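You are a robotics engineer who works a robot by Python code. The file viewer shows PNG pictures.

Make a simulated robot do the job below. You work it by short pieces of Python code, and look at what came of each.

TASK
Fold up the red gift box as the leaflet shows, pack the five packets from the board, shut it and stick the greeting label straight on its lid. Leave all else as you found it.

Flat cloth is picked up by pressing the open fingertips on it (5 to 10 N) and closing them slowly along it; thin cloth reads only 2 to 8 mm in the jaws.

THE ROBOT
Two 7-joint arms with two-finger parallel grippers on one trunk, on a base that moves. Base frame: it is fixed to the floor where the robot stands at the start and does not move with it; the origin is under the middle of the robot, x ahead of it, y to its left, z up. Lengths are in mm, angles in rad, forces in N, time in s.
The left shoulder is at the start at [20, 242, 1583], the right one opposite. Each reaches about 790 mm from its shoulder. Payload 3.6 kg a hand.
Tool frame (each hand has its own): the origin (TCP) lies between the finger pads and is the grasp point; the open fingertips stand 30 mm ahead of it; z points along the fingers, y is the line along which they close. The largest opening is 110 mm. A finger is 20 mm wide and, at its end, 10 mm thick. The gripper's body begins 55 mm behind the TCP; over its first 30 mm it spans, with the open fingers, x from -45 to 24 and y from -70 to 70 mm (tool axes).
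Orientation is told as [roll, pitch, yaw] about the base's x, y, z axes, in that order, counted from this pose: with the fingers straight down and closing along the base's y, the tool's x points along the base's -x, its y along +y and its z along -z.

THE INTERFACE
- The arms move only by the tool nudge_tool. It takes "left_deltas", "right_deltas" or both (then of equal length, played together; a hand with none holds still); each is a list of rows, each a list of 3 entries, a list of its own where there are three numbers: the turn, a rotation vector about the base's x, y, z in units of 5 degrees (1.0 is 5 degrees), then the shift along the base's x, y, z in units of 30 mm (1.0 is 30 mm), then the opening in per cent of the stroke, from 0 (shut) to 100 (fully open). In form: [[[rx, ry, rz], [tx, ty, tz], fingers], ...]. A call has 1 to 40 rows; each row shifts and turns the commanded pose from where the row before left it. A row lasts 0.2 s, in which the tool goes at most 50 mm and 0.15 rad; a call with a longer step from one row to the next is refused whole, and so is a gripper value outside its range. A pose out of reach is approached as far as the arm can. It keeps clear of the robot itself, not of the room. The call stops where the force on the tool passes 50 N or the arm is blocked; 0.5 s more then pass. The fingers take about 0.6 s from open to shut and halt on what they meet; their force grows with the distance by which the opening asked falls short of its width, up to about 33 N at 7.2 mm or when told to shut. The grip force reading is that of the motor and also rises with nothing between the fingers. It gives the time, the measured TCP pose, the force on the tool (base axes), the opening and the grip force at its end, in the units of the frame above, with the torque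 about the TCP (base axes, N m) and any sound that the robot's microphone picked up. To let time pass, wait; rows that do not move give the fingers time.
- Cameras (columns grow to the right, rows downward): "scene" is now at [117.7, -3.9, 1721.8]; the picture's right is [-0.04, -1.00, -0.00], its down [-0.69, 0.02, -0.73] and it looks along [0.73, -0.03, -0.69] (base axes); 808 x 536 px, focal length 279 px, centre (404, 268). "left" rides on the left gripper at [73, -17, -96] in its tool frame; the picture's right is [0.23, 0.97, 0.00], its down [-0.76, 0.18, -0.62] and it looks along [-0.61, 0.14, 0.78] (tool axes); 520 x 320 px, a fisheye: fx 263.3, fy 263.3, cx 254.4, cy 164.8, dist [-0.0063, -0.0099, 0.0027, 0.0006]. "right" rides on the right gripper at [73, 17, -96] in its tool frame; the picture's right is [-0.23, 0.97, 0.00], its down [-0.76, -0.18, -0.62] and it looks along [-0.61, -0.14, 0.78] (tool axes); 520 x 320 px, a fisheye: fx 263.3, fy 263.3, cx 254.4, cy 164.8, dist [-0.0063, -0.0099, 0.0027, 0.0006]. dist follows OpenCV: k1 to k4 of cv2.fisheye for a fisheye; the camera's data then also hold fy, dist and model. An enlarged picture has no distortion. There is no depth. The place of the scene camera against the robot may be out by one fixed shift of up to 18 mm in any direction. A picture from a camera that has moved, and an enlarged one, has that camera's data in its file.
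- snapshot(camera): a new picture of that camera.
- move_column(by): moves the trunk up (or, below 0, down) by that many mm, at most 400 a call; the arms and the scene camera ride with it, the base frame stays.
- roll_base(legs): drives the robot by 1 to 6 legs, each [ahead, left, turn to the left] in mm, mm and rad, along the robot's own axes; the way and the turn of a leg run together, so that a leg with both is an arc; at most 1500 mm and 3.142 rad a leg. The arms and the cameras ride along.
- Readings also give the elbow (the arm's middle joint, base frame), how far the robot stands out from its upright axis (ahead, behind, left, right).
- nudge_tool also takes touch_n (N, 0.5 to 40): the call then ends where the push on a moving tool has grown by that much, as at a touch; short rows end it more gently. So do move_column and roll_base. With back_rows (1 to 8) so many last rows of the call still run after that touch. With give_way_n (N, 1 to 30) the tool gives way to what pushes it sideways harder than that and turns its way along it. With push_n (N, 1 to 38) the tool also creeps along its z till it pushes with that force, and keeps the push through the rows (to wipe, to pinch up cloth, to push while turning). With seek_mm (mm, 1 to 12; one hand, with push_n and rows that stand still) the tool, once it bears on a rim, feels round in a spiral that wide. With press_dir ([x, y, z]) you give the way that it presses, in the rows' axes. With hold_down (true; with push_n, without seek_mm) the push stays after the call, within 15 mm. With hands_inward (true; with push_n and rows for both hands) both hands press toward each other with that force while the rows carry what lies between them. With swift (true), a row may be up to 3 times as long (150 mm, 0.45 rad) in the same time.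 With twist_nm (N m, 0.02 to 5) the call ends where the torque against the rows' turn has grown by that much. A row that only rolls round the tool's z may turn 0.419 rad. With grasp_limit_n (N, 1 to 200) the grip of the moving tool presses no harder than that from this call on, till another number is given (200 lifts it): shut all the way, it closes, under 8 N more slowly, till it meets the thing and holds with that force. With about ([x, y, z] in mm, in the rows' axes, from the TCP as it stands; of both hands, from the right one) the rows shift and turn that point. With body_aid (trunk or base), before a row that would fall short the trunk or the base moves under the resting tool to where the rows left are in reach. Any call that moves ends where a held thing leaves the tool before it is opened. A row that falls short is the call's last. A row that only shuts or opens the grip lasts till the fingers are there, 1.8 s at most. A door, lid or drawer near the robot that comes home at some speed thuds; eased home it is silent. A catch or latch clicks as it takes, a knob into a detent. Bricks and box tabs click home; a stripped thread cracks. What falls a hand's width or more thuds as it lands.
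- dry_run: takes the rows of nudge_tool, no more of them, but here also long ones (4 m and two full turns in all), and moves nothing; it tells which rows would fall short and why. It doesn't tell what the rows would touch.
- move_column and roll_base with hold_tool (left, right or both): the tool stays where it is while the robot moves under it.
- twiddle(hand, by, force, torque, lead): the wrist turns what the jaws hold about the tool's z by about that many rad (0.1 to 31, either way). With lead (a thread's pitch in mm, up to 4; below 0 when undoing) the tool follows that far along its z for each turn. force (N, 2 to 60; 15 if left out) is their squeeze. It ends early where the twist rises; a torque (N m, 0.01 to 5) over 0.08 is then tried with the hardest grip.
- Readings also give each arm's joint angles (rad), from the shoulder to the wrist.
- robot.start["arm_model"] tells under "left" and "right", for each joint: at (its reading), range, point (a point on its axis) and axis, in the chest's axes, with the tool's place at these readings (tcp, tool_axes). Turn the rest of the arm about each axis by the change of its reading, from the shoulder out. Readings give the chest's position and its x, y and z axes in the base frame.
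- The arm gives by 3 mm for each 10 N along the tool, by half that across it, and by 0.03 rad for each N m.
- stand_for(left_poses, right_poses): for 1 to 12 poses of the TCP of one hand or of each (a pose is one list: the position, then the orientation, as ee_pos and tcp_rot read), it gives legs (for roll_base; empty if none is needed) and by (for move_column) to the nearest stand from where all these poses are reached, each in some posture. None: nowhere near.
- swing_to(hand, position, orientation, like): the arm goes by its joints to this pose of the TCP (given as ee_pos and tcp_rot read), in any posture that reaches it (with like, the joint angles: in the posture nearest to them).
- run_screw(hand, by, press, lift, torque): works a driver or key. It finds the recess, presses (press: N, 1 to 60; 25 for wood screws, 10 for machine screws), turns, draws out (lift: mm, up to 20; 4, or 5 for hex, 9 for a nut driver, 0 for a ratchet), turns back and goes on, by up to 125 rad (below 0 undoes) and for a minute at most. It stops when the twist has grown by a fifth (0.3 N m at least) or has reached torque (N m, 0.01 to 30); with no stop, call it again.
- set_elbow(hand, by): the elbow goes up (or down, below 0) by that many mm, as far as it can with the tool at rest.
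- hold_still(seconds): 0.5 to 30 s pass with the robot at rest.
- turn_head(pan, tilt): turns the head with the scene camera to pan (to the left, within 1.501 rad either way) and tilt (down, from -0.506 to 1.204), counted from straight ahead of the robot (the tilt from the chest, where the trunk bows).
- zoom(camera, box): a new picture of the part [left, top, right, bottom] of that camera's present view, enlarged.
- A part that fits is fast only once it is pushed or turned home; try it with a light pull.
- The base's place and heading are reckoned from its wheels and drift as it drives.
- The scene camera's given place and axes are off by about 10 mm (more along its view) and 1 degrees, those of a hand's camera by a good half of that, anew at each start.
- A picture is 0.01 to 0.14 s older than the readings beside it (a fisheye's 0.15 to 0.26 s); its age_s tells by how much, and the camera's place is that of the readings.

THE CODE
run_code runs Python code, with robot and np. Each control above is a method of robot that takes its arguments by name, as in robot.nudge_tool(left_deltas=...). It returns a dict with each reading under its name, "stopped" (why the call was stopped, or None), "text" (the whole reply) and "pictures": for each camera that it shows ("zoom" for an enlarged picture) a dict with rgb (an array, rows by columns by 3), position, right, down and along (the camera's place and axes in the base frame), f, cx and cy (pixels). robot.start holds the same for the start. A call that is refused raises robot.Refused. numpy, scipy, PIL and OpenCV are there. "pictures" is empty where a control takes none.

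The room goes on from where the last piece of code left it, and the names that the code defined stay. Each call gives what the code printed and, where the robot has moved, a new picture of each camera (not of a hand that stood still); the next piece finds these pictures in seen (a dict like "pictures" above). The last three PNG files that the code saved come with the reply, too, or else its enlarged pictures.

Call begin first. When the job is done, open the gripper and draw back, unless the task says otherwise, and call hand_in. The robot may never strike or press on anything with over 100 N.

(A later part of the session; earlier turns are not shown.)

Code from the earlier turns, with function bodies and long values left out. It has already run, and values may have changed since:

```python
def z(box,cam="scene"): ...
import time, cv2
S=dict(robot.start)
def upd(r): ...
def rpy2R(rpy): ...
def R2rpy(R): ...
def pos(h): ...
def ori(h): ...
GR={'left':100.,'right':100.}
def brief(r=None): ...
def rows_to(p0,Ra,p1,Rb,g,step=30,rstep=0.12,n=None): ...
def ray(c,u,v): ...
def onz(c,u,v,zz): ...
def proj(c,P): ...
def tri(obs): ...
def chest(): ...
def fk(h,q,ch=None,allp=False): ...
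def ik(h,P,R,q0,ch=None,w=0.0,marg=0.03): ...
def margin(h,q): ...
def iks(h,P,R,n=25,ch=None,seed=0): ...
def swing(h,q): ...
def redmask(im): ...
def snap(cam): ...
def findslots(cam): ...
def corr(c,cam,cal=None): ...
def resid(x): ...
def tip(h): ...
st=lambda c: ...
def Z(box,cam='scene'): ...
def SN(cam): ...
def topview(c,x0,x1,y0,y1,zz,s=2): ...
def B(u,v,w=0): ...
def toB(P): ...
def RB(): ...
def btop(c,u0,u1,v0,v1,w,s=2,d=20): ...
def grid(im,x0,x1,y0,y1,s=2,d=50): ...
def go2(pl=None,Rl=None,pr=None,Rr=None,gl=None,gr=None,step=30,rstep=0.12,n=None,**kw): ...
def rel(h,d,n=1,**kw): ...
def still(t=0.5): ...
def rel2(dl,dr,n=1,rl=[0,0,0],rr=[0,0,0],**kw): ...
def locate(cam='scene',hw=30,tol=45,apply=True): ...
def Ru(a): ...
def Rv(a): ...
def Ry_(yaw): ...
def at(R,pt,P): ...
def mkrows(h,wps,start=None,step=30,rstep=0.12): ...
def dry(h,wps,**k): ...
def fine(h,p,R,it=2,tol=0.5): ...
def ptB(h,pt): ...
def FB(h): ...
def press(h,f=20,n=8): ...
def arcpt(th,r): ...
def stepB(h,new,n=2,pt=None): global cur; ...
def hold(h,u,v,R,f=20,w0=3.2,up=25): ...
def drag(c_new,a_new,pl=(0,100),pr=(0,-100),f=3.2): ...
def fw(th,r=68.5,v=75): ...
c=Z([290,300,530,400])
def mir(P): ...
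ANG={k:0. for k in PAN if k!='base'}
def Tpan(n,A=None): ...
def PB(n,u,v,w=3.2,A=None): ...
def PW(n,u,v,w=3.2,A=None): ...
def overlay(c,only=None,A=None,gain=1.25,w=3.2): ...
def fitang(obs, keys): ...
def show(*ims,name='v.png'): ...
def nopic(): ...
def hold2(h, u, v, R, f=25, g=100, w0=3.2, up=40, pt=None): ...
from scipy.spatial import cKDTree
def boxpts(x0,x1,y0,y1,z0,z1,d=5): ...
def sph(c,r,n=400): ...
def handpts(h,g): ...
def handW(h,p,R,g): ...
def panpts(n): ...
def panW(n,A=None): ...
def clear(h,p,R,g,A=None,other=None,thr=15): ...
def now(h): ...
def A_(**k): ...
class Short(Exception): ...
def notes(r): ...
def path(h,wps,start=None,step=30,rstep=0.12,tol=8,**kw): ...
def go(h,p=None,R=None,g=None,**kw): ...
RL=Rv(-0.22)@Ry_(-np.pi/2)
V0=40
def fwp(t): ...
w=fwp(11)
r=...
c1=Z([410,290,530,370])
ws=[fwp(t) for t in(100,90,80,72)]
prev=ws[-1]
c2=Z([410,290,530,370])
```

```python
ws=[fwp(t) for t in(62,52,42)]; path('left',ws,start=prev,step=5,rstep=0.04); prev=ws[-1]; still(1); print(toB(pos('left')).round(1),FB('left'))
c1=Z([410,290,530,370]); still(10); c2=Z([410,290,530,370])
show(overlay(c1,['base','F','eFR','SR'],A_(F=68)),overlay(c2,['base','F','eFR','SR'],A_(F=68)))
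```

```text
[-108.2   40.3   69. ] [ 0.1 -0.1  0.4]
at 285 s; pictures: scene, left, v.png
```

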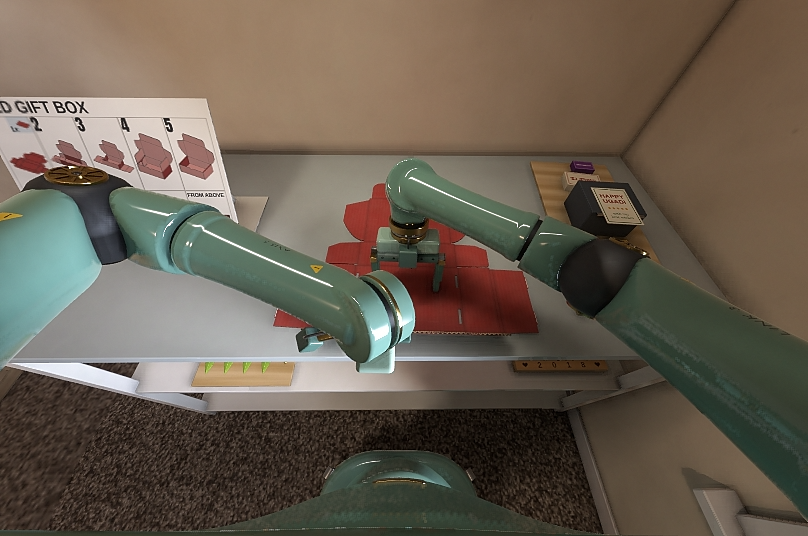

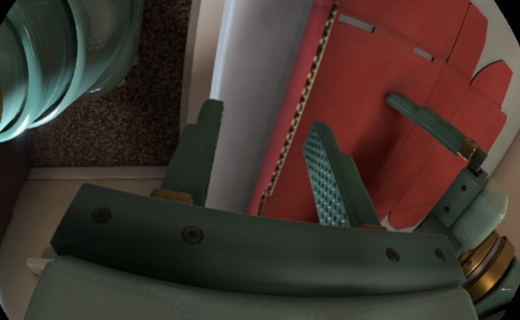

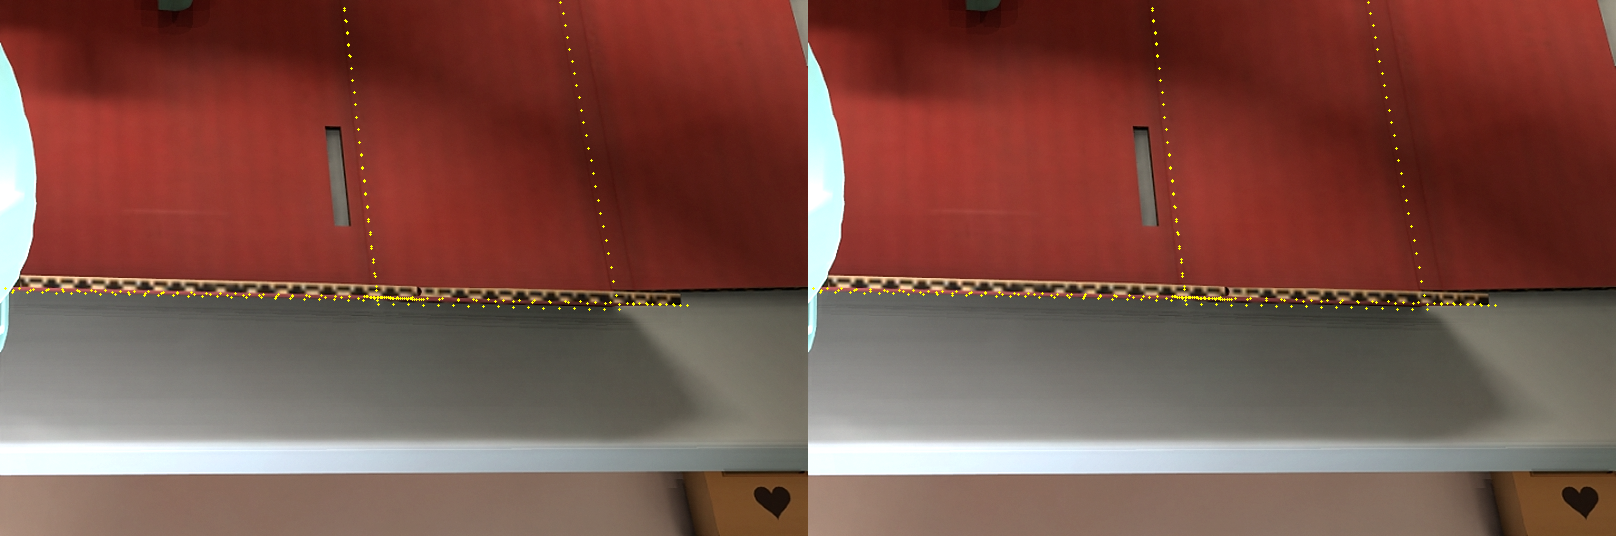

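```python
ANG['F']=70.5
def fws(t,r=54):
    th=np.radians(t); tl=np.interp(t,[60,100,135],[0.25,0.45,0.6]); R=Rv(-tl)@Ry_(-np.pi/2)
    return (at(R,[0,10,30],B(-76-r*np.cos(th)-1.6*np.sin(th),V0,1.6+r*np.sin(th)-1.6*np.cos(th))),R,0)
for t in(60,70,90,115,136):
    w=fws(t); print(t,toB(w[0]).round(),clear('left',*w,A=A_(F=max(t,70.5)),other=now('right')))
w=fws(58)
go('left',pos('left')+[0,0,45],step=15)
go('left',w[0]+RB()@[-3,0,40],w[1],g=0); still()
go('left',w[0],step=10); still()
prev=now('left')
def overF(T,back=70):
    global prev
    ws=[fws(t) for t in list(range(70,T,10))+[T]]; path('left',ws,start=prev,step=5,rstep=0.04); prev=ws[-1]; still(); print(toB(pos('left')).round(1),toB(prev[0]).round(1),FB('left'),FB('right'))
    c1=Z([410,280,530,360])
    ws=[fws(t) for t in list(range(T-15,back,-15))+[back]]; path('left',ws,start=prev,step=6,rstep=0.04); prev=ws[-1]; still()
    return c1,Z([410,280,530,360])
c1,c2=overF(130)
show(overlay(c1,['base','F','eFR','SR'],A_(F=130)),overlay(c2,['base','F','eFR','SR'],A_(F=86)))
```

```text
60 [-121.   40.   74.] f+/F:4
70 [-114.   40.   78.] f+/F:-0 f-/F:10
90 [-98.  40.  79.] f+/F:1 f-/F:9
115 [-78.  40.  72.] f+/F:1 f-/F:6 body/OTHER:59
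136 [-63.  40.  59.] f+/F:1 f+/OTHER:59 f-/F:2 body/OTHER:49
[-67.5  38.9  64. ] [-67.3  40.   63.6] [-1.8  0.4  4. ] [ 2.4 -3.2 24.7]
at 296 s; pictures: scene, left, v.png
```

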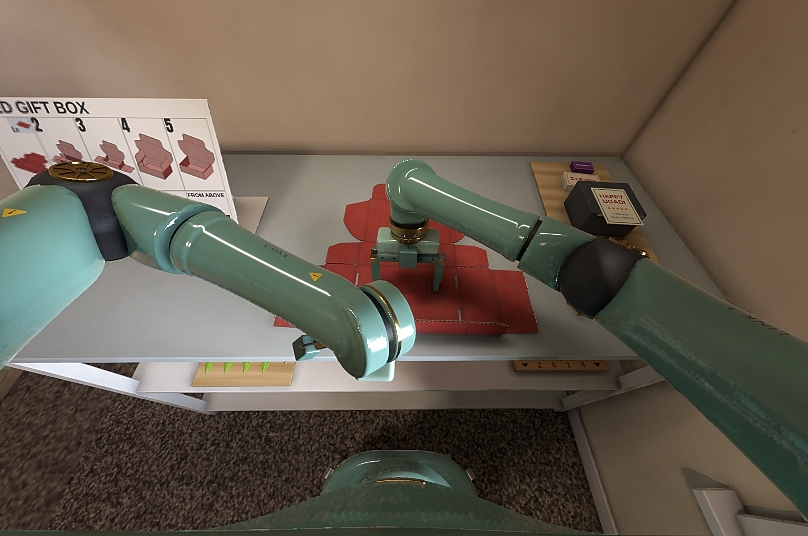

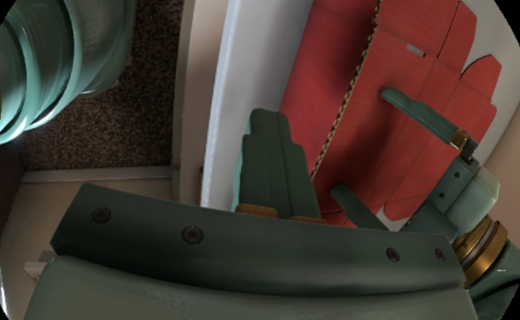

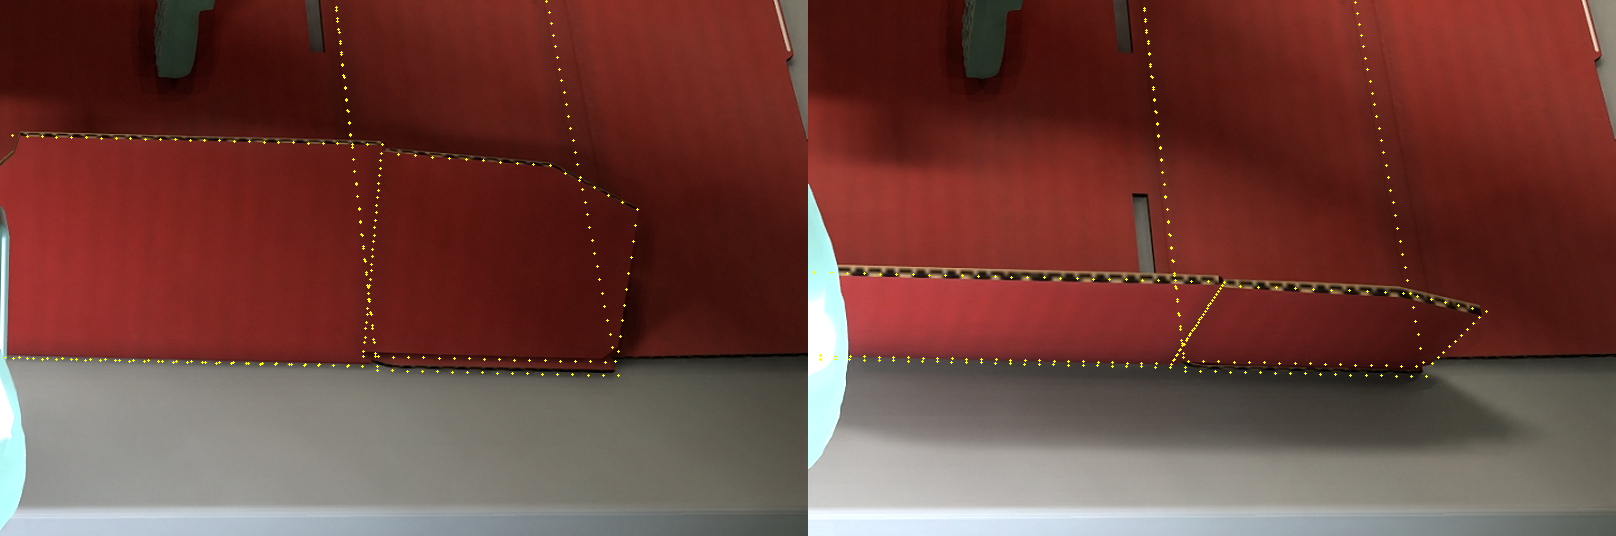

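```python
ANG['F']=87
go('left',pos('left')+[0,0,70],step=20)
go('left',B(-30,220,170),Ry_(-0.6))
go('right',pos('right')+[0,0,60],step=20)
go('right',B(20,-220,150),Ry_(np.pi*0.75))
go('left',B(-10,230,170),Ry_(0))
r=upd(robot.roll_base(legs=[[65,0,0]])); notes(r); print(r['robot x, y, heading'])
still(); locate()
RH=Ru(0.5)@Ry_(np.pi); print(RH.round(2))
dry('right',[(at(RH,[0,55,30],B(225,-185,70)),RH),(at(RH,[0,55,30],B(225,-165,5)),RH)])
print(S['right_joint angles'],S['right_elbow'],S['left_joint angles'],S['left_elbow'])
c=Z([400,190,700,330]); show(overlay(c))
```

```text
Traceback (most recent call last):
  File "code55", line 5, in <module>
    go('right',pos('right')+[0,0,60],step=20)
    ~~^^^^^^^^^^^^^^^^^^^^^^^^^^^^^^^^^^^^^^^
  File "code49", line 19, in go
    return path(h,[(pos(h) if p is None else np.array(p,float),ori(h) if R is None else R,GR[h] if g is None else g)],**kw)
  File "code49", line 16, in path
    if e>tol or er>0.06: raise Short(f'{h} off by {e:.1f} mm {er:.3f} rad, q={S[h+"_joint angles"]}')
                         ^^^^^^^^^^^^^^^^^^^^^^^^^^^^^^^^^^^^^^^^^^^^^^^^^^^^^^^^^^^^^^^^^^^^^^^^^^^^
Short: right off by 12.2 mm 0.007 rad, q=[1.271, 0.11, -1.274, 1.236, 2.084, -2.197, -1.274]
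at 301 s; pictures: scene, right, left
```

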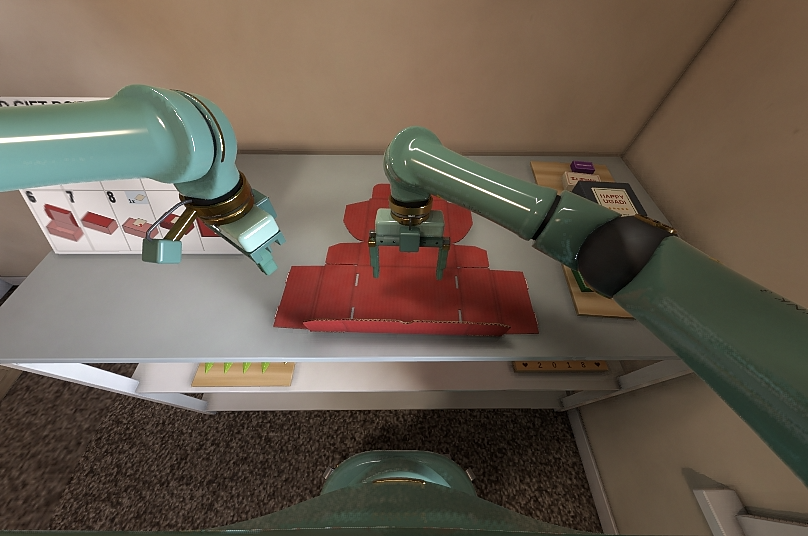

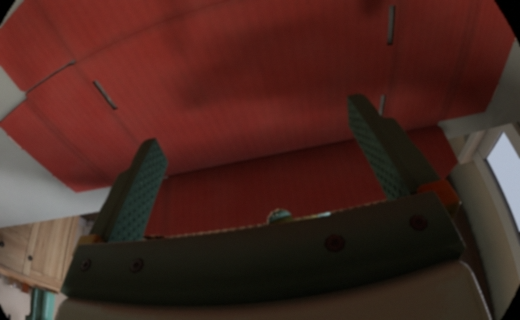

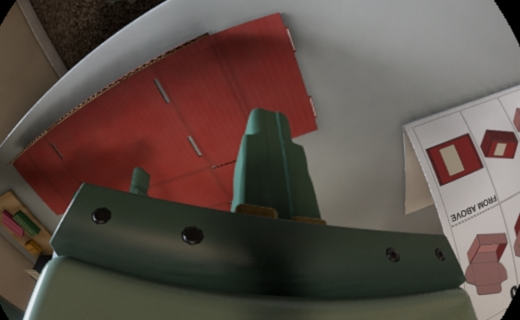

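```python
def unhold(h,up=60):
    go(h,pos(h)+[0,0,up+8],step=20,tol=25)
go('right',pos('right')+[0,0,60],step=20)
go('right',B(20,-220,150),Ry_(np.pi*0.75))
go('left',B(-10,230,170),Ry_(0))
r=upd(robot.roll_base(legs=[[65,0,0]])); notes(r); print(r['robot x, y, heading'])
still(); locate()
RH=Ru(0.5)@Ry_(np.pi); print(RH.round(2))
dry('right',[(at(RH,[0,55,30],B(225,-185,70)),RH),(at(RH,[0,55,30],B(225,-165,5)),RH)])
print(S['right_joint angles'],S['right_elbow'],S['left_joint angles'],S['left_elbow'])
c=Z([400,190,700,330]); show(overlay(c))
```

```text
[196.2, -21.4, 0.039]
[('LF', [539.5, 91.0]), ('LB', [620.3, 92.8]), ('RF', [544.4, -121.8]), ('RB', [625.5, -120.1])]
box [582.4 -14.5] 0.0235 res [0.3 0.4 0.5 0.3]
[[ 1.    0.02 -0.01]
 [ 0.02 -0.88  0.48]
 [-0.   -0.48 -0.88]]
every row is in reach
[1.354, 0.86, -1.272, 1.92, 2.037, -2.046, -0.648] [502.6, -469.6, 1099.6] [1.792, 0.89, -1.761, 2.03, 2.068, -1.714, 1.649] [471.4, 455.7, 1182.1]
at 308 s; pictures: scene, right, left, v.png
```

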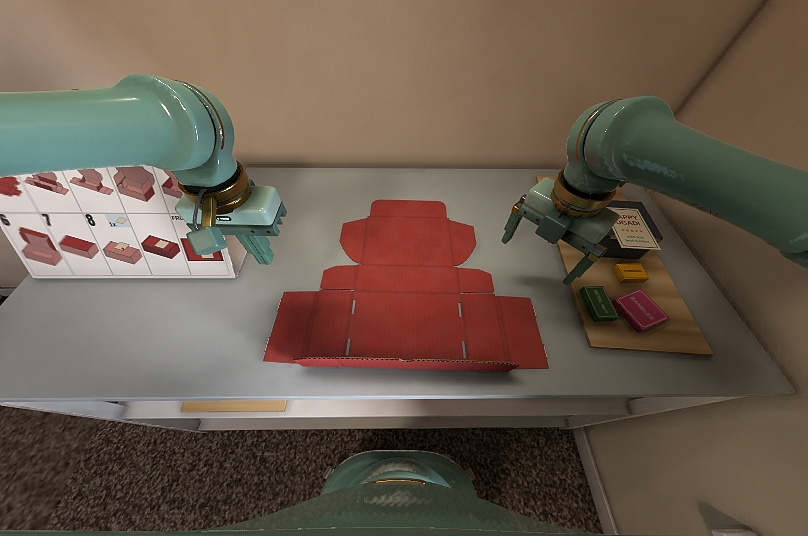

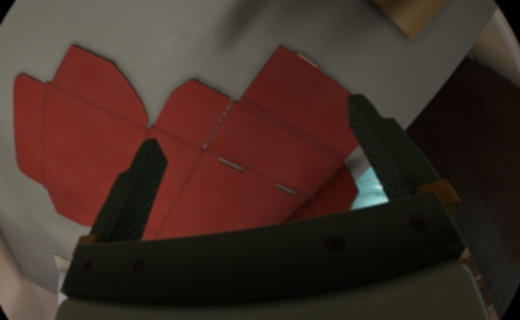

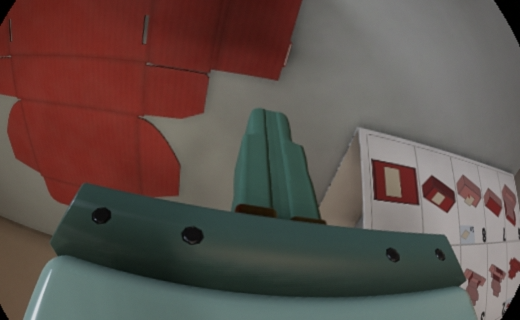

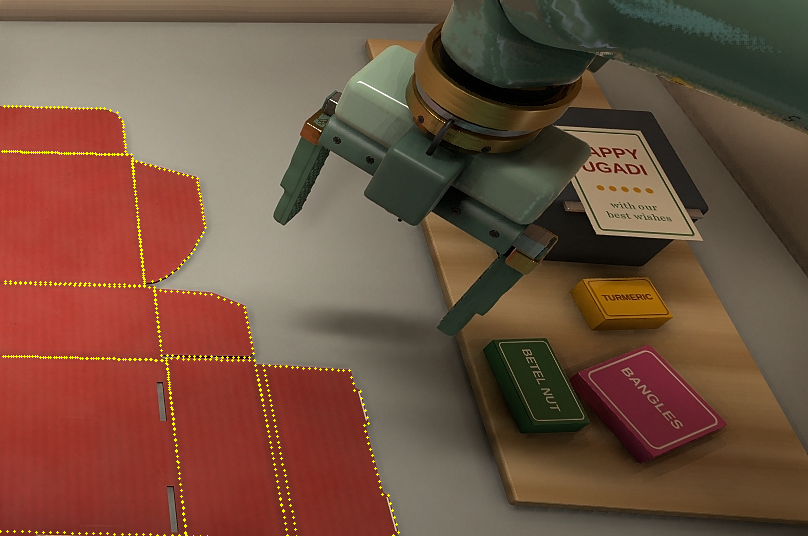

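```python
RLh=Rv(-0.3)@Ry_(0)
p=at(RLh,[10,0,30],B(-22,10,3.2)); print(clear('left',p,RLh,100,thr=20))
print(clear('left',p,RLh,100,A=A_(K=90,lid=13,DR=12),thr=40))
dry('left',[(p+[0,0,130],RLh),(p,RLh)])
go('left',p+[0,0,130],RLh,g=100)
hold2('left',-22,10,RLh,f=24,up=80)
PO=[0,55,30]
RH=Ru(0.3)@Ry_(np.pi)
go('right',at(RH,PO,B(190,-200,90)),RH)
go('right',at(RH,PO,B(228,-172,30)),RH)
go('right',at(RH,PO,B(228,-172,10)),RH,step=10)
rel('right',[0,0,-12],8,touch_n=3); print(ptB('right',PO),FB('right'),S['right_joint angles'])
c=Z([90,90,230,230],'right')
```

```text
f+/base:0 f+/table:3 f-/base:0 f-/table:3
f+/base:0 f+/F:34 f+/SL:37 f+/table:3 f-/base:0 f-/F:34 f-/table:3 body/F:21 body/eFL:36 cam/F:35
every row is in reach
STOP stopped in row 6 (left hand): the force on the tool changed by as much as was asked; the c
hold [-21.4   8.4   4.1] [-0.8  1.8 21.8] [0.13 0.07 0.  ] None
STOP stopped in row 7 (right hand): the force on the tool changed by as much as was asked; the 
[ 229.8 -171.6    3.5] [-0.4  0.9  0.7] [1.187, 0.293, -0.977, 0.929, 1.696, -1.698, -2.147]
at 324 s; pictures: scene, right, left, 419_zoom.png
```

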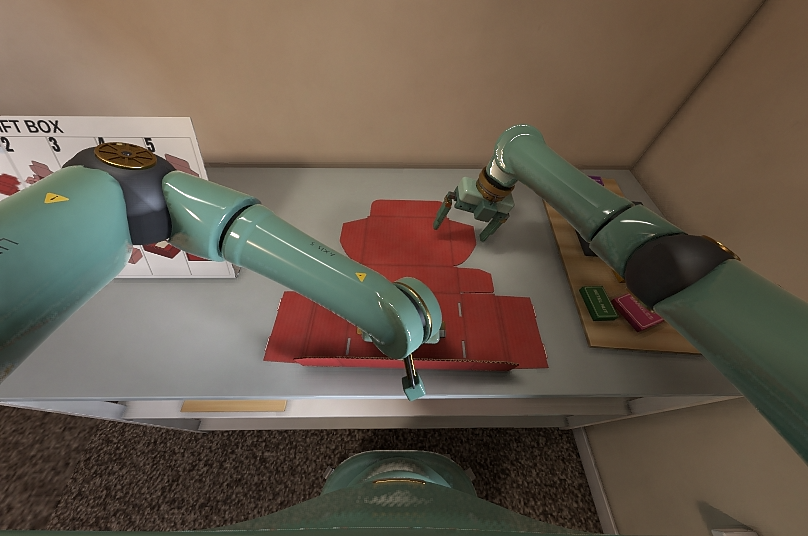

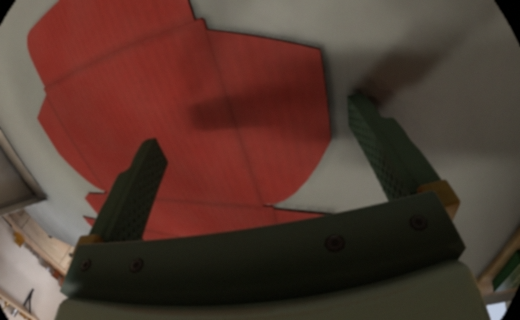

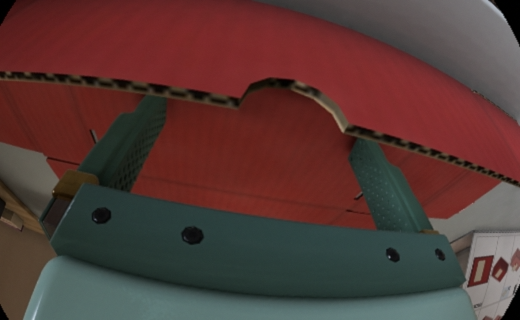

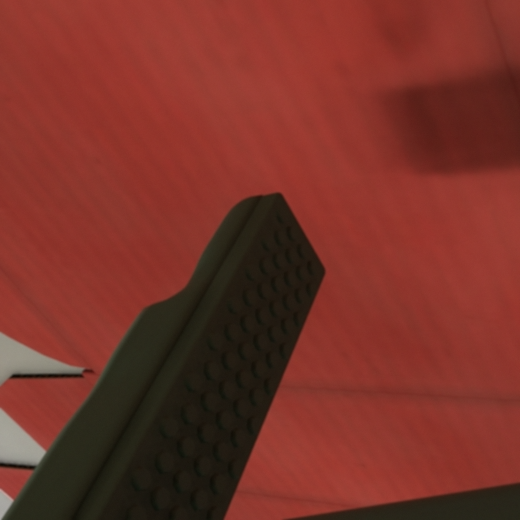

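```python
c1=Z([280,25,410,155],'right'); c2=Z([445,205,505,265])
show(overlay(c1,['DR','lid'],gain=1.6),overlay(c2,['DR','lid']))
```

```text
at 324 s; pictures: v.png
```

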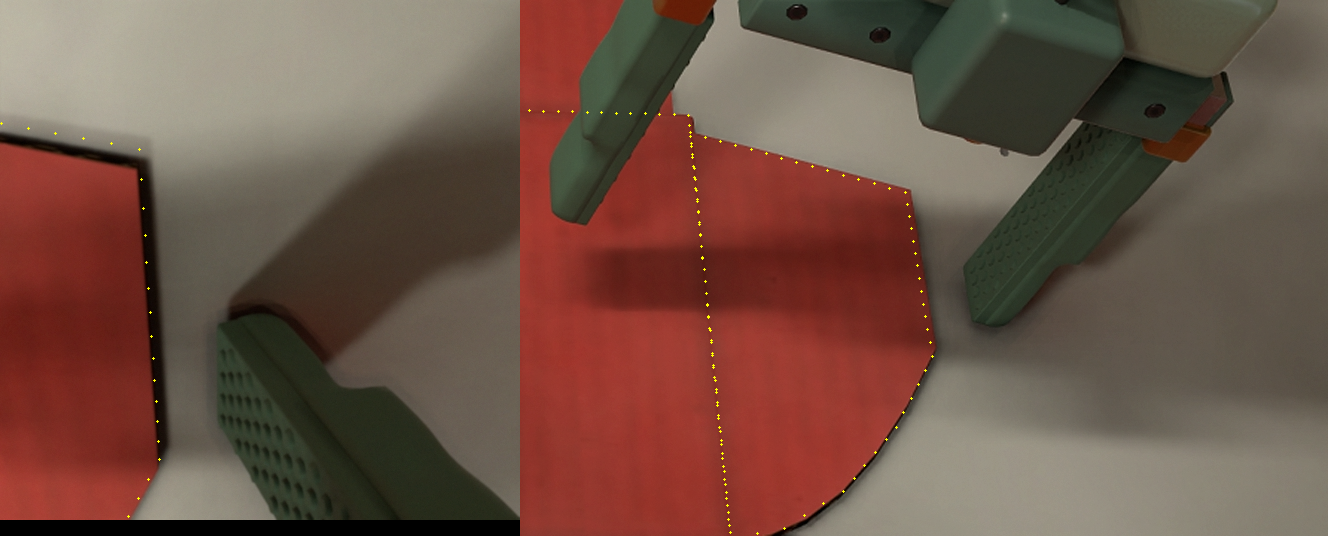

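```python
P,e=tri([(c1,137,168),(c2,390,190)]); print(toB(P).round(1),e)
P,e=tri([(c1,159,463),(c2,415,349)]); print(toB(P).round(1),e)
nopic()
```

```text
[ 265.4 -160.4    6.3] [0.3, 0.3]
[ 209.5 -160.5    5.3] [0.2, 0.2]
at 324 s; pictures: none, as the robot has not moved
```

```python
PC=[0,55,28.5]
def sc_(v,w,tl,u=232): R=Ru(tl)@Ry_(np.pi); return (at(R,PC,B(u,v,w)),R,100)
w=sc_(-168,8,0.15); path('right',[w],step=5,rstep=0.04)
rel('right',[0,0,-8],6,touch_n=3); print(ptB('right',PC))
w0=sc_(-166,3.4,0.15); path('right',[w0],step=3); still(); print(ptB('right',PC),FB('right'))
w1=sc_(-158,3.4,0.15); path('right',[w1],step=2); print(ptB('right',PC),FB('right'))
ws=[sc_(-158,5.2,0.3),sc_(-157.8,7.5,0.48),sc_(-157.5,10.5,0.65),sc_(-157,15,0.72)]
path('right',ws,start=w1,step=1.5,rstep=0.035); prev=ws[-1]; print(ptB('right',PC),FB('right'),FB('left'))
c1=Z([280,25,410,155],'right'); c2=Z([435,195,515,275])
show(overlay(c1,['DR','lid'],gain=1.6),overlay(c2,['DR','lid']))
```

```text
STOP stopped in row 6 (right hand): the force on the tool changed by as much as was asked; the 
[ 230.5 -167.8    2.7]
[ 233.2 -164.4    4.5] [ 0.4 -0.2 -0.6]
[ 231.1 -160.7    3.8] [ 1.  -2.9  0.1]
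[ 231.3 -160.2   14.8] [ 0.   0.7 -0.3] [-1.   0.8 24.5]
at 335 s; pictures: scene, right, v.png
```

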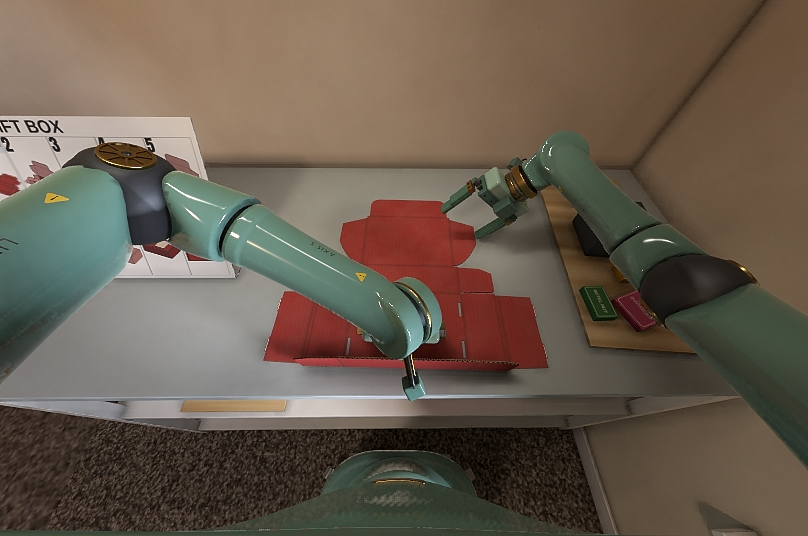

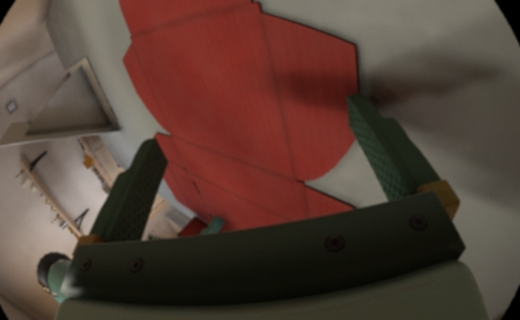

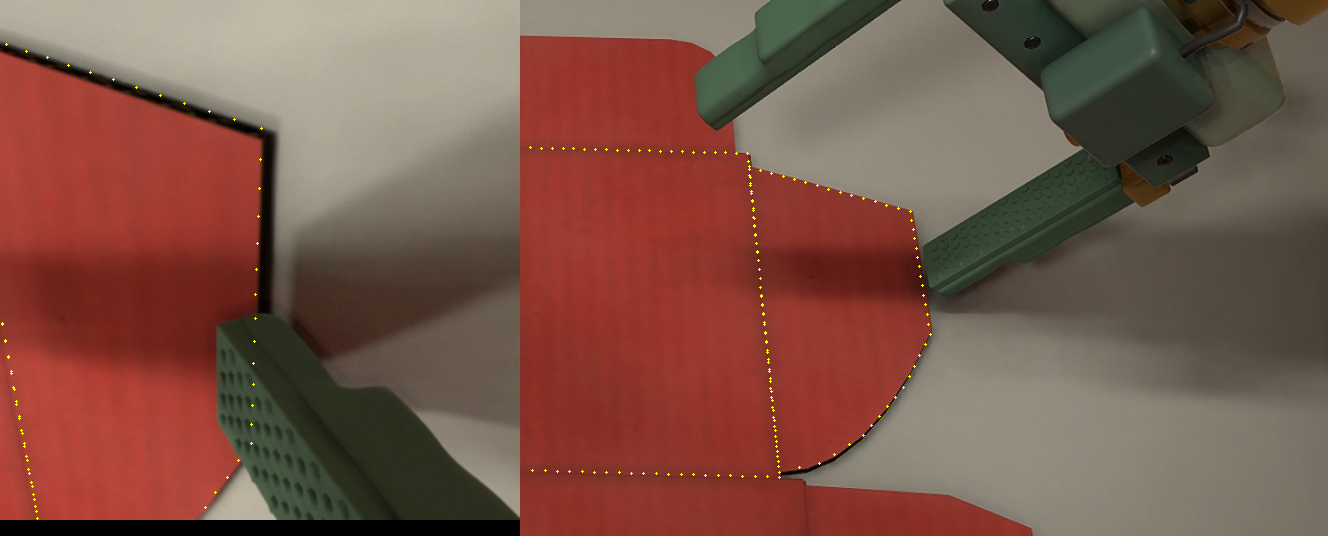

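```python
PK=[0,65,30]   # outer corner of the outer fingertip
def sk(v,w,tl,u=232): R=Ru(tl)@Ry_(np.pi); return (at(R,PK,B(u,v,w)),R,100)
path('right',[sk(-180,10,0.72),sk(-178,6,0.1)],step=6,rstep=0.06)
rel('right',[0,0,-9],6,touch_n=3); print(ptB('right',PK))
rel('right',[0,0,-0.5]); 
vd=list(map(float,RB()@[0,1,0]))
r=upd(robot.nudge_tool(right_deltas=[[[0,0,0],[0,0,0],100.]]*7,push_n=5,press_dir=vd)); notes(r); print(ptB('right',PK),ptB('right',PO),FB('right'),r['stopped'])
ims=[Z([300,45,400,145],'right')['rgb']]
t0=0.1
for t1 in(0.3,0.5,0.75):
    path('right',[sk(-170,0,t) for t in np.linspace(t0,t1,7)[1:]],start=sk(-170,0,t0),push_n=5,press_dir=vd,tol=30); t0=t1
    print(t1,ptB('right',PK),ptB('right',PO),FB('right'),FB('left'))
    ims.append(Z([300,45,400,145],'right')['rgb'])
    if ptB('right',PO)[1]>-150: break
show(*[cv2.resize(np.clip(i*1.6,0,255).astype(np.uint8),(380,380)) for i in ims])
```

```text
STOP stopped in row 6 (right hand): the force on the tool changed by as much as was asked; the 
[ 231.4 -175.4    0.7]
[ 231.6 -171.     0.3] [ 231.6 -161.     1.3] [ 0.2 -3.4  0.2] None
0.3 [ 232.3 -167.2   -0. ] [ 232.3 -157.6    2.8] [ 1.7 -7.7  1.2] [-0.8  2.1 25.1]
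0.5 [ 232.8 -161.4    1.3] [ 232.8 -152.6    6.1] [ 0.1 -1.3  0.3] [-0.9  0.5 24.1]
0.75 [ 231.8 -157.3    0.5] [ 231.7 -149.9    7.2] [ 0.1 -8.1  1.6] [-0.4  3.2 25.8]
at 348 s; pictures: scene, right, v.png
```

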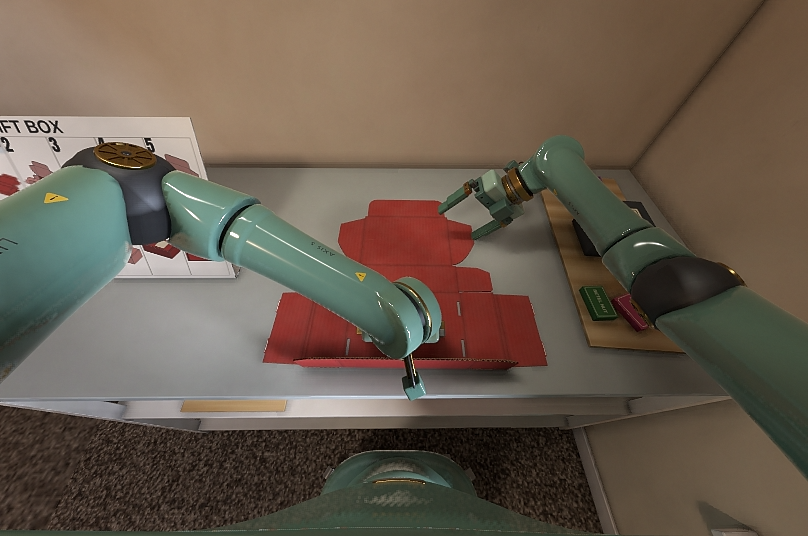

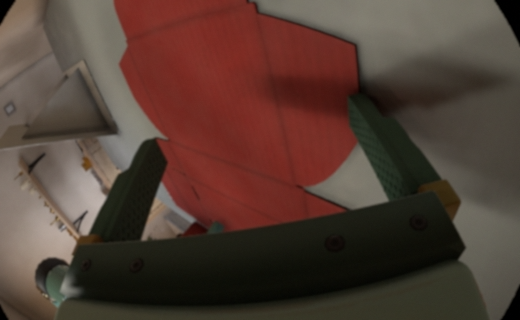

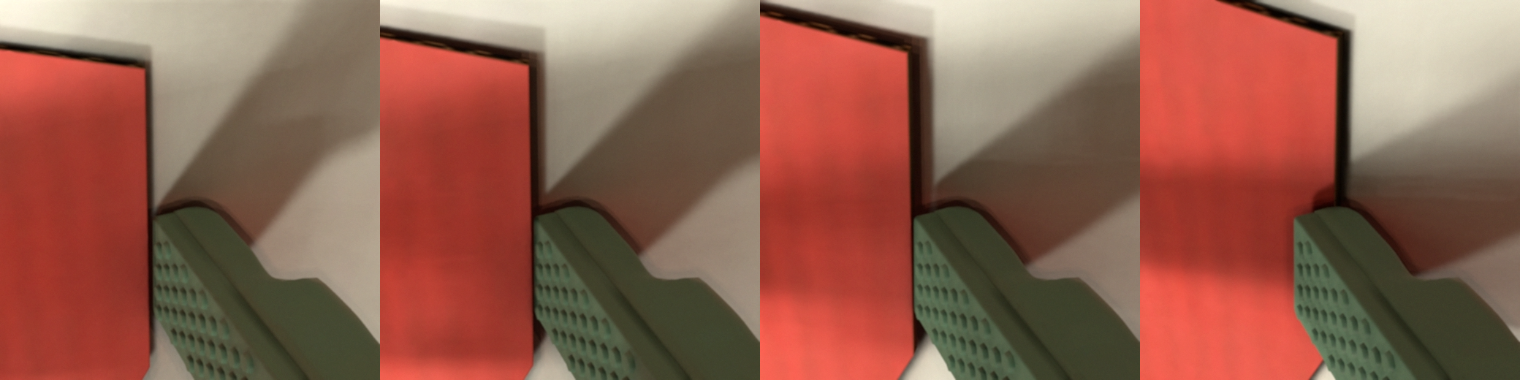

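```python
path('right',[sk(-185,8,0.75),sk(-200,60,0.5)],step=12)
go('right',B(120,-230,130),Ry_(np.pi))
unhold('left',110)
go('left',B(-20,240,170),Ry_(-0.8))
locate()
c=Z([250,250,560,390]); show(overlay(c))
```

```text
[('LF', [538.1, 91.5]), ('LB', [618.8, 94.3]), ('RF', [545.6, -121.2]), ('RB', [626.7, -118.4])]
box [582.3 -13.5] 0.0358 res [0.3 0.4 0.5 0.3]
at 356 s; pictures: scene, right, left, v.png
```

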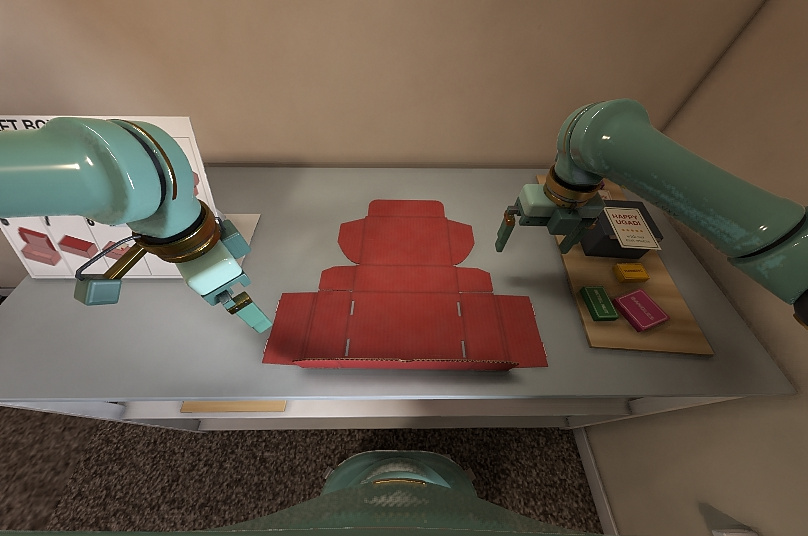

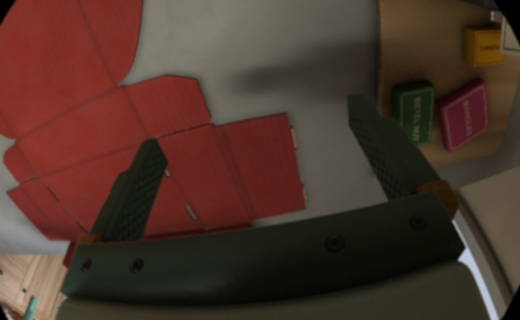

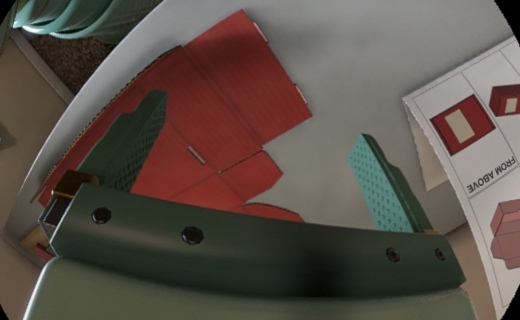

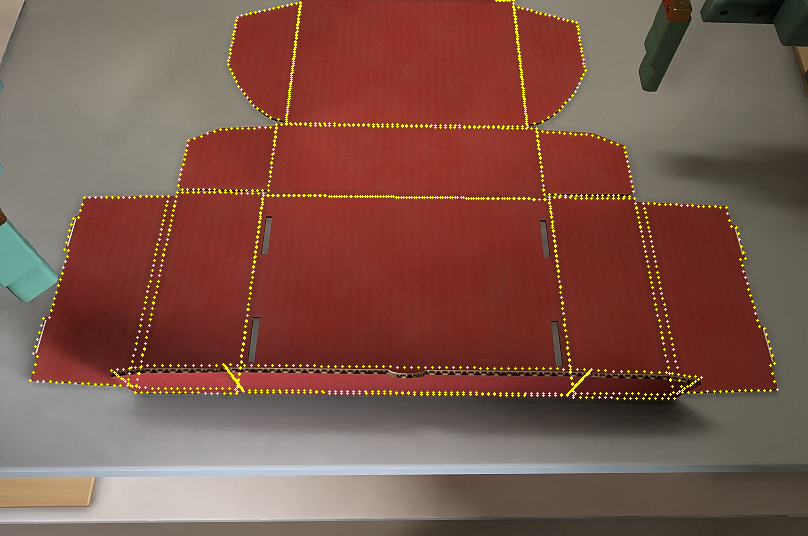

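```python
RP=Rv(-0.052)@Ru(-0.7)@Ry_(-np.pi/2)
PT=PW('F',-76-42,68,1.6); pP=at(RP,[0,0,18],PT)
print(toB(pP),clear('left',pP,RP,30))
RRh=Rv(0.2)@Ry_(np.pi); pR=at(RRh,[-10,0,30],B(126,-35,3.2))
def swingK(t):
    Q=Rv(np.radians(t)); o=B(76,0,1.6); return (o+Q@(pP-o),Q@RP,0)
for t in(0,30,50,62):
    w=swingK(t)
    Q=Rv(np.radians(t)); o=B(76,0,1.6)
    pts=np.vstack([(panW(n)-o)@Q.T+o for n in('base','F','eFL','eFR','SL','SR','IL','IR')])
    tr=cKDTree(np.vstack(list(handW('right',pR,RRh,100).values())))
    print(t,tr.query(pts)[0].min().round(),tr.query(np.vstack(list(handW('left',*w).values())))[0].min().round(),toB(at(w[1],[0,0,190],w[0])).round())
dry('left',[(pP-RP[:,2]*60,RP),(pP,RP)]+[swingK(t) for t in(20,40,62)])
dry('right',[(pR+[0,0,60],RRh),(pR,RRh)])
```

```text
[-78.91367986  79.59591837  57.29099083] f+/F:15 f-/F:15
0 50.0 134.0 [-86. 202. 202.]
30 50.0 76.0 [ 36. 202. 257.]
50 50.0 51.0 [125. 202. 255.]
62 50.0 51.0 [177. 202. 239.]
every row is in reach
every row is in reach
at 356 s; pictures: scene
```

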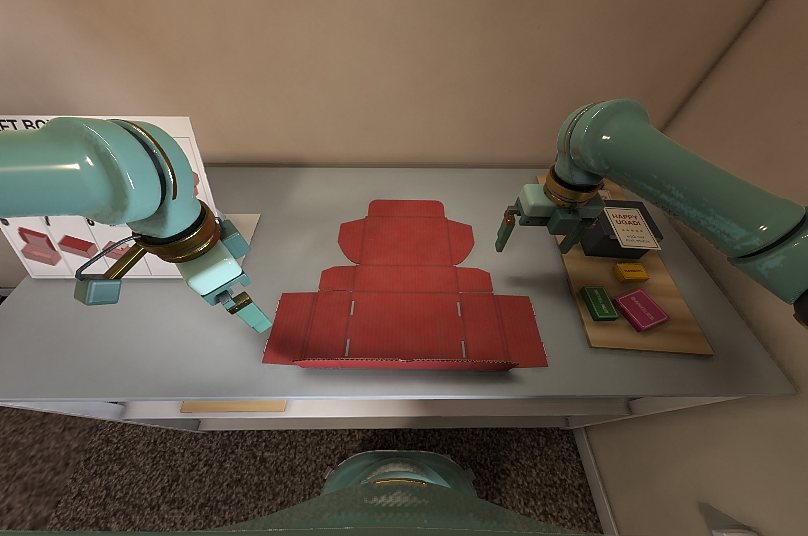

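```python
path('left',[(pP-RP[:,2]*75,RP,40)]); 
path('left',[(pP,RP,40)],step=12); fine('left',pP,RP)
def grip(h,g,n=1,**kw):
    GR[h]=g; r=upd(robot.nudge_tool(**{h+'_deltas':[[[0,0,0],[0,0,0],float(g)]]*n},**kw)); notes(r); return r
grip('left',10); grip('left',0,2); print(S['left_opening'],S['left_grip_force'],FB('left'))
go('right',pR+[0,0,70],RRh)
hold2('right',126,-35,RRh,f=12,up=30)
prev=swingK(0)
for ts in([5,10,15],[20,25,30]):
    ws=[swingK(t) for t in ts]; path('left',ws,start=prev,step=6,rstep=0.04); prev=ws[-1]; still()
    print(ts[-1],(pos('left')-prev[0]).round(1),FB('left'),S['left_moment'],FB('right'))
```

```text
2.6 32.7 [-0.2  0.4 -0.7]
STOP stopped in row 6 (right hand): the force on the tool changed by as much as was asked; the 
hold [127.5 -35.1   2.9] [-1.  -1.9 13.7] [ 0.   -0.03 -0.03] None
15 [-2.8 -0.2  0.8] [-0.  -0.1 -0.4] [-0.03, 0.02, 0.03] [-1.  -2.4 12.4]
30 [-4.2  0.1  0.9] [-3.9  4.  -0.1] [0.01, 0.08, 0.0] [-0.8 -1.8 12.6]
at 375 s; pictures: scene, right, left
```

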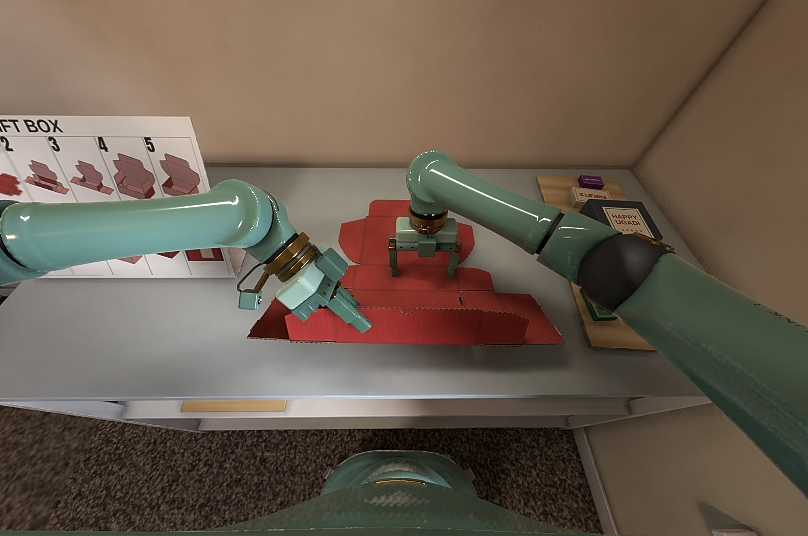

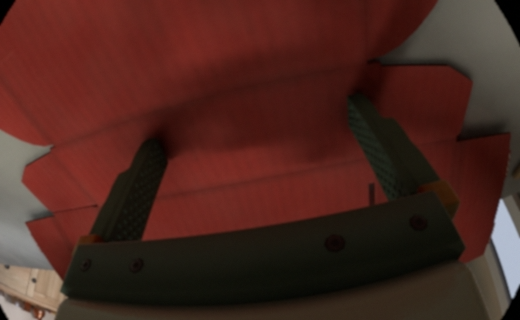

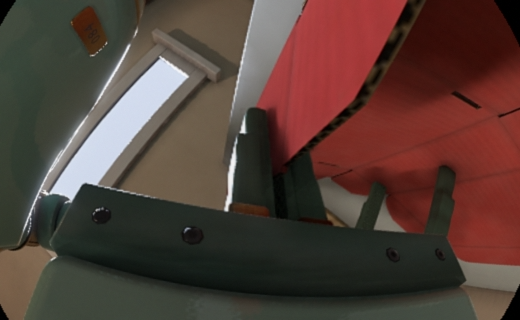

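```python
for ts in([35,40,45],[50,56,62]):
    ws=[swingK(t) for t in ts]; path('left',ws,start=prev,step=6,rstep=0.04); prev=ws[-1]; still()
    print(ts[-1],(pos('left')-prev[0]).round(1),FB('left'),S['left_moment'],FB('right'))
```

```text
45 [-2.7 -0.4  0.7] [-3.3  3.7  1.3] [0.03, 0.16, 0.06] [-0.1 -2.6 11.5]
62 [-2.2 -0.4  1.5] [-2.9  2.   0.9] [0.07, 0.01, -0.25] [ 1.2 -2.7 12.5]
at 380 s; pictures: scene, left
```

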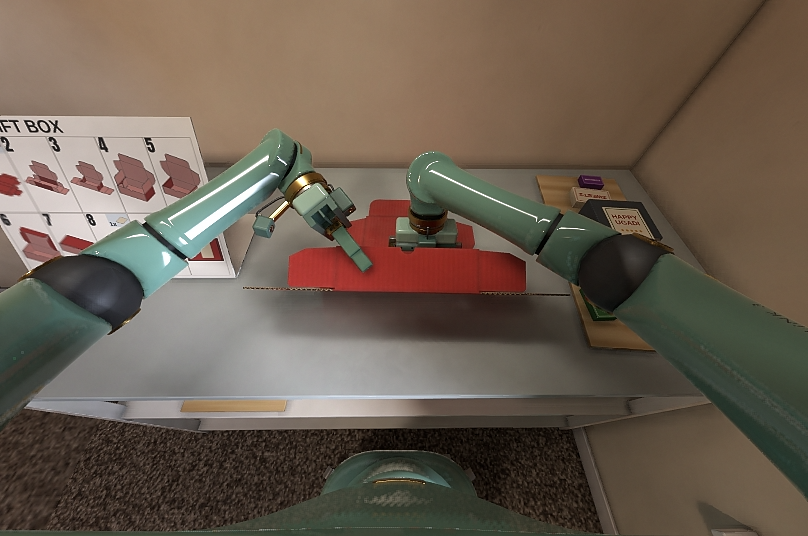

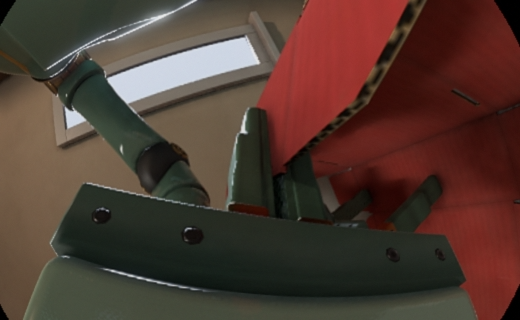

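```python
ws=[swingK(t) for t in(55,48,41,34)]; path('left',ws,start=prev,step=8,rstep=0.05); prev=ws[-1]; still(); print(FB('left'))
unhold('right',50)
go('right',B(130,-250,150),Ry_(np.pi))
go('right',B(60,-280,170),Ry_(np.pi))
ws=[swingK(t) for t in(27,20,13,6,0)]; path('left',ws,start=prev,step=7,rstep=0.04); prev=ws[-1]; still(); print(FB('left'),S['left_moment'])
grip('left',35,2)
go('left',pos('left')-RP[:,2]*80,step=20)
go('left',B(-20,240,170),Ry_(-0.8))
locate()
c=Z([270,130,540,380]); ANG['K']=27; show(overlay(c))
```

```text
[ 0.1 -1.  -0.6]
[-0.3 -0.7  3.5] [0.15, -0.08, -0.09]
[('LF', [537.3, 92.0]), ('LB', [618.1, 94.6]), ('RF', [544.4, -120.8]), ('RB', [625.6, -118.1])]
box [581.4 -13.1] 0.034 res [0.3 0.4 0.5 0.4]
at 397 s; pictures: scene, right, left, v.png
```

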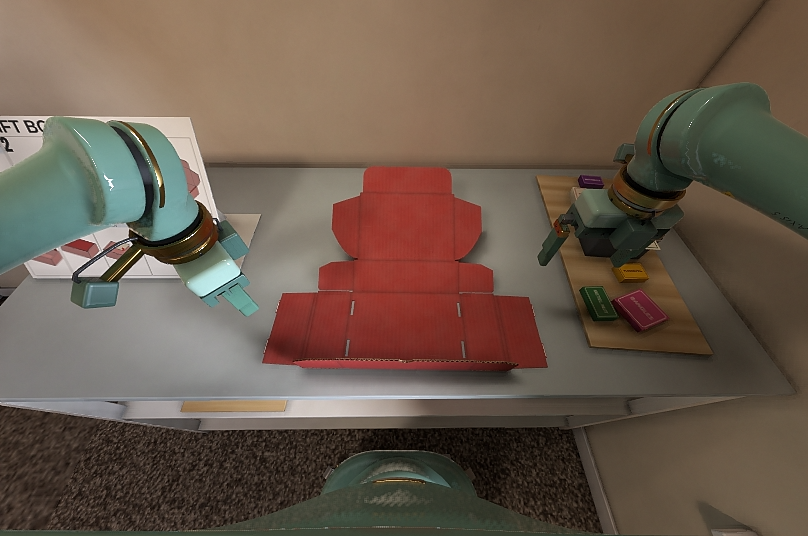

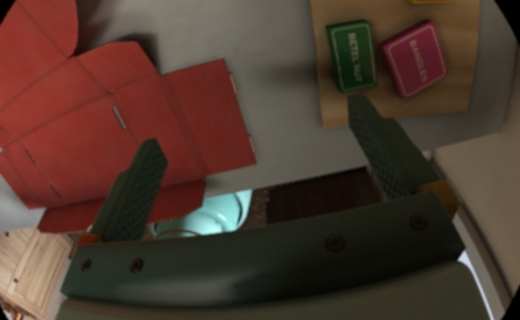

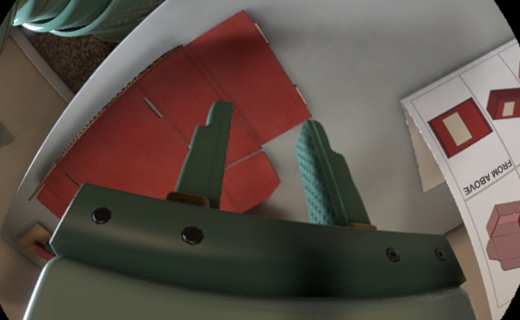

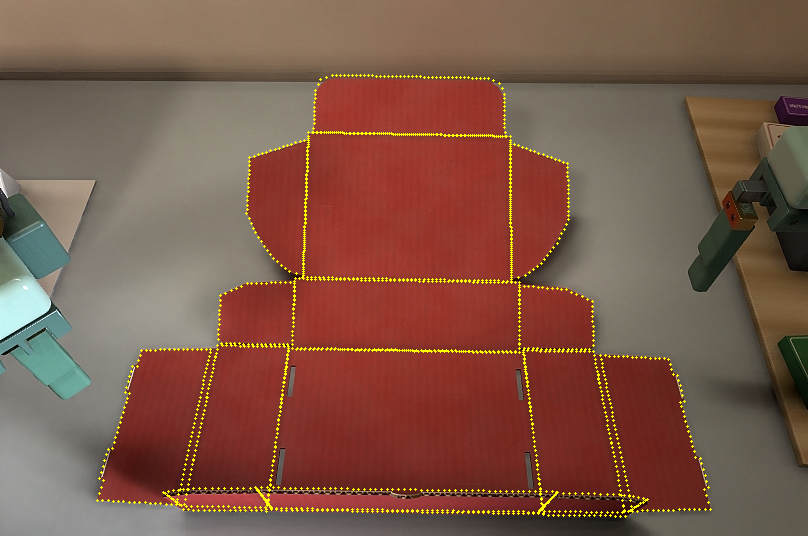

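```python
ANG.update(DR=2,DL=2)
def hookA(t):
    s=np.clip((t-27)/25,0,1); return A_(K=t,lid=12*s,DR=2+11*s)
def hook(t,back=0,below=0):
    A=hookA(t); be=np.radians(min(t+A['lid'],0.6*(t+A['lid'])+22)); R=Rv(-be)@Ru(0.95)@Ry_(np.pi)
    P=PW('DR',228,-160.2,-below,A); return (at(R,[0,27.5,8],P)-R[:,2]*back,R,50)
RLh=Rv(-0.3)@Ry_(0); pL=at(RLh,[10,0,30],B(-22,10,3.2))
for t in(27,45,60,75,95):
    w=hook(t); print(t,toB(w[0]).round(),at(w[1],[0,0,190],w[0]).round(),clear('right',*w,A=hookA(t),other=(pL,RLh,100),thr=25))
print(clear('left',pL,RLh,100,A=hookA(95),thr=40))
print(clear('right',*hook(27,50,10),thr=30))
sc=SN('scene')
dry('right',[hook(27,50,10),hook(27,0,10)]+[hook(t) for t in(27,45,60,75,95)])
```

```text
27 [ 199. -151.   95.] [ 740. -313.  973.] f+/DR:-0
45 [ 146. -150.  138.] [ 648. -316.  983.] f+/DR:-0
60 [ 101. -150.  155.] [ 592. -317.  981.] f+/DR:-0
75 [  61. -150.  159.] [ 546. -319.  969.] f+/DR:-0
95 [   8. -150.  148.] [ 489. -321.  935.] f+/DR:-0 f-/OTHER:45
f+/base:0 f+/F:34 f+/SL:37 f+/table:3 f-/base:0 f-/F:34 f-/table:3 body/F:21 body/eFL:36 cam/F:35 wrist/tuck:37
f+/DR:22
right hand would fall short: row 4, 5, 6, 7 (row 4: joint 7 at its end (1 is at the shoulder); short by 6.0 mm and 0.052 rad; another posture of the arm reaches the last pose; with body_aid the robot looks for a place from which the rows are in reach)
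at 397 s; pictures: scene
```

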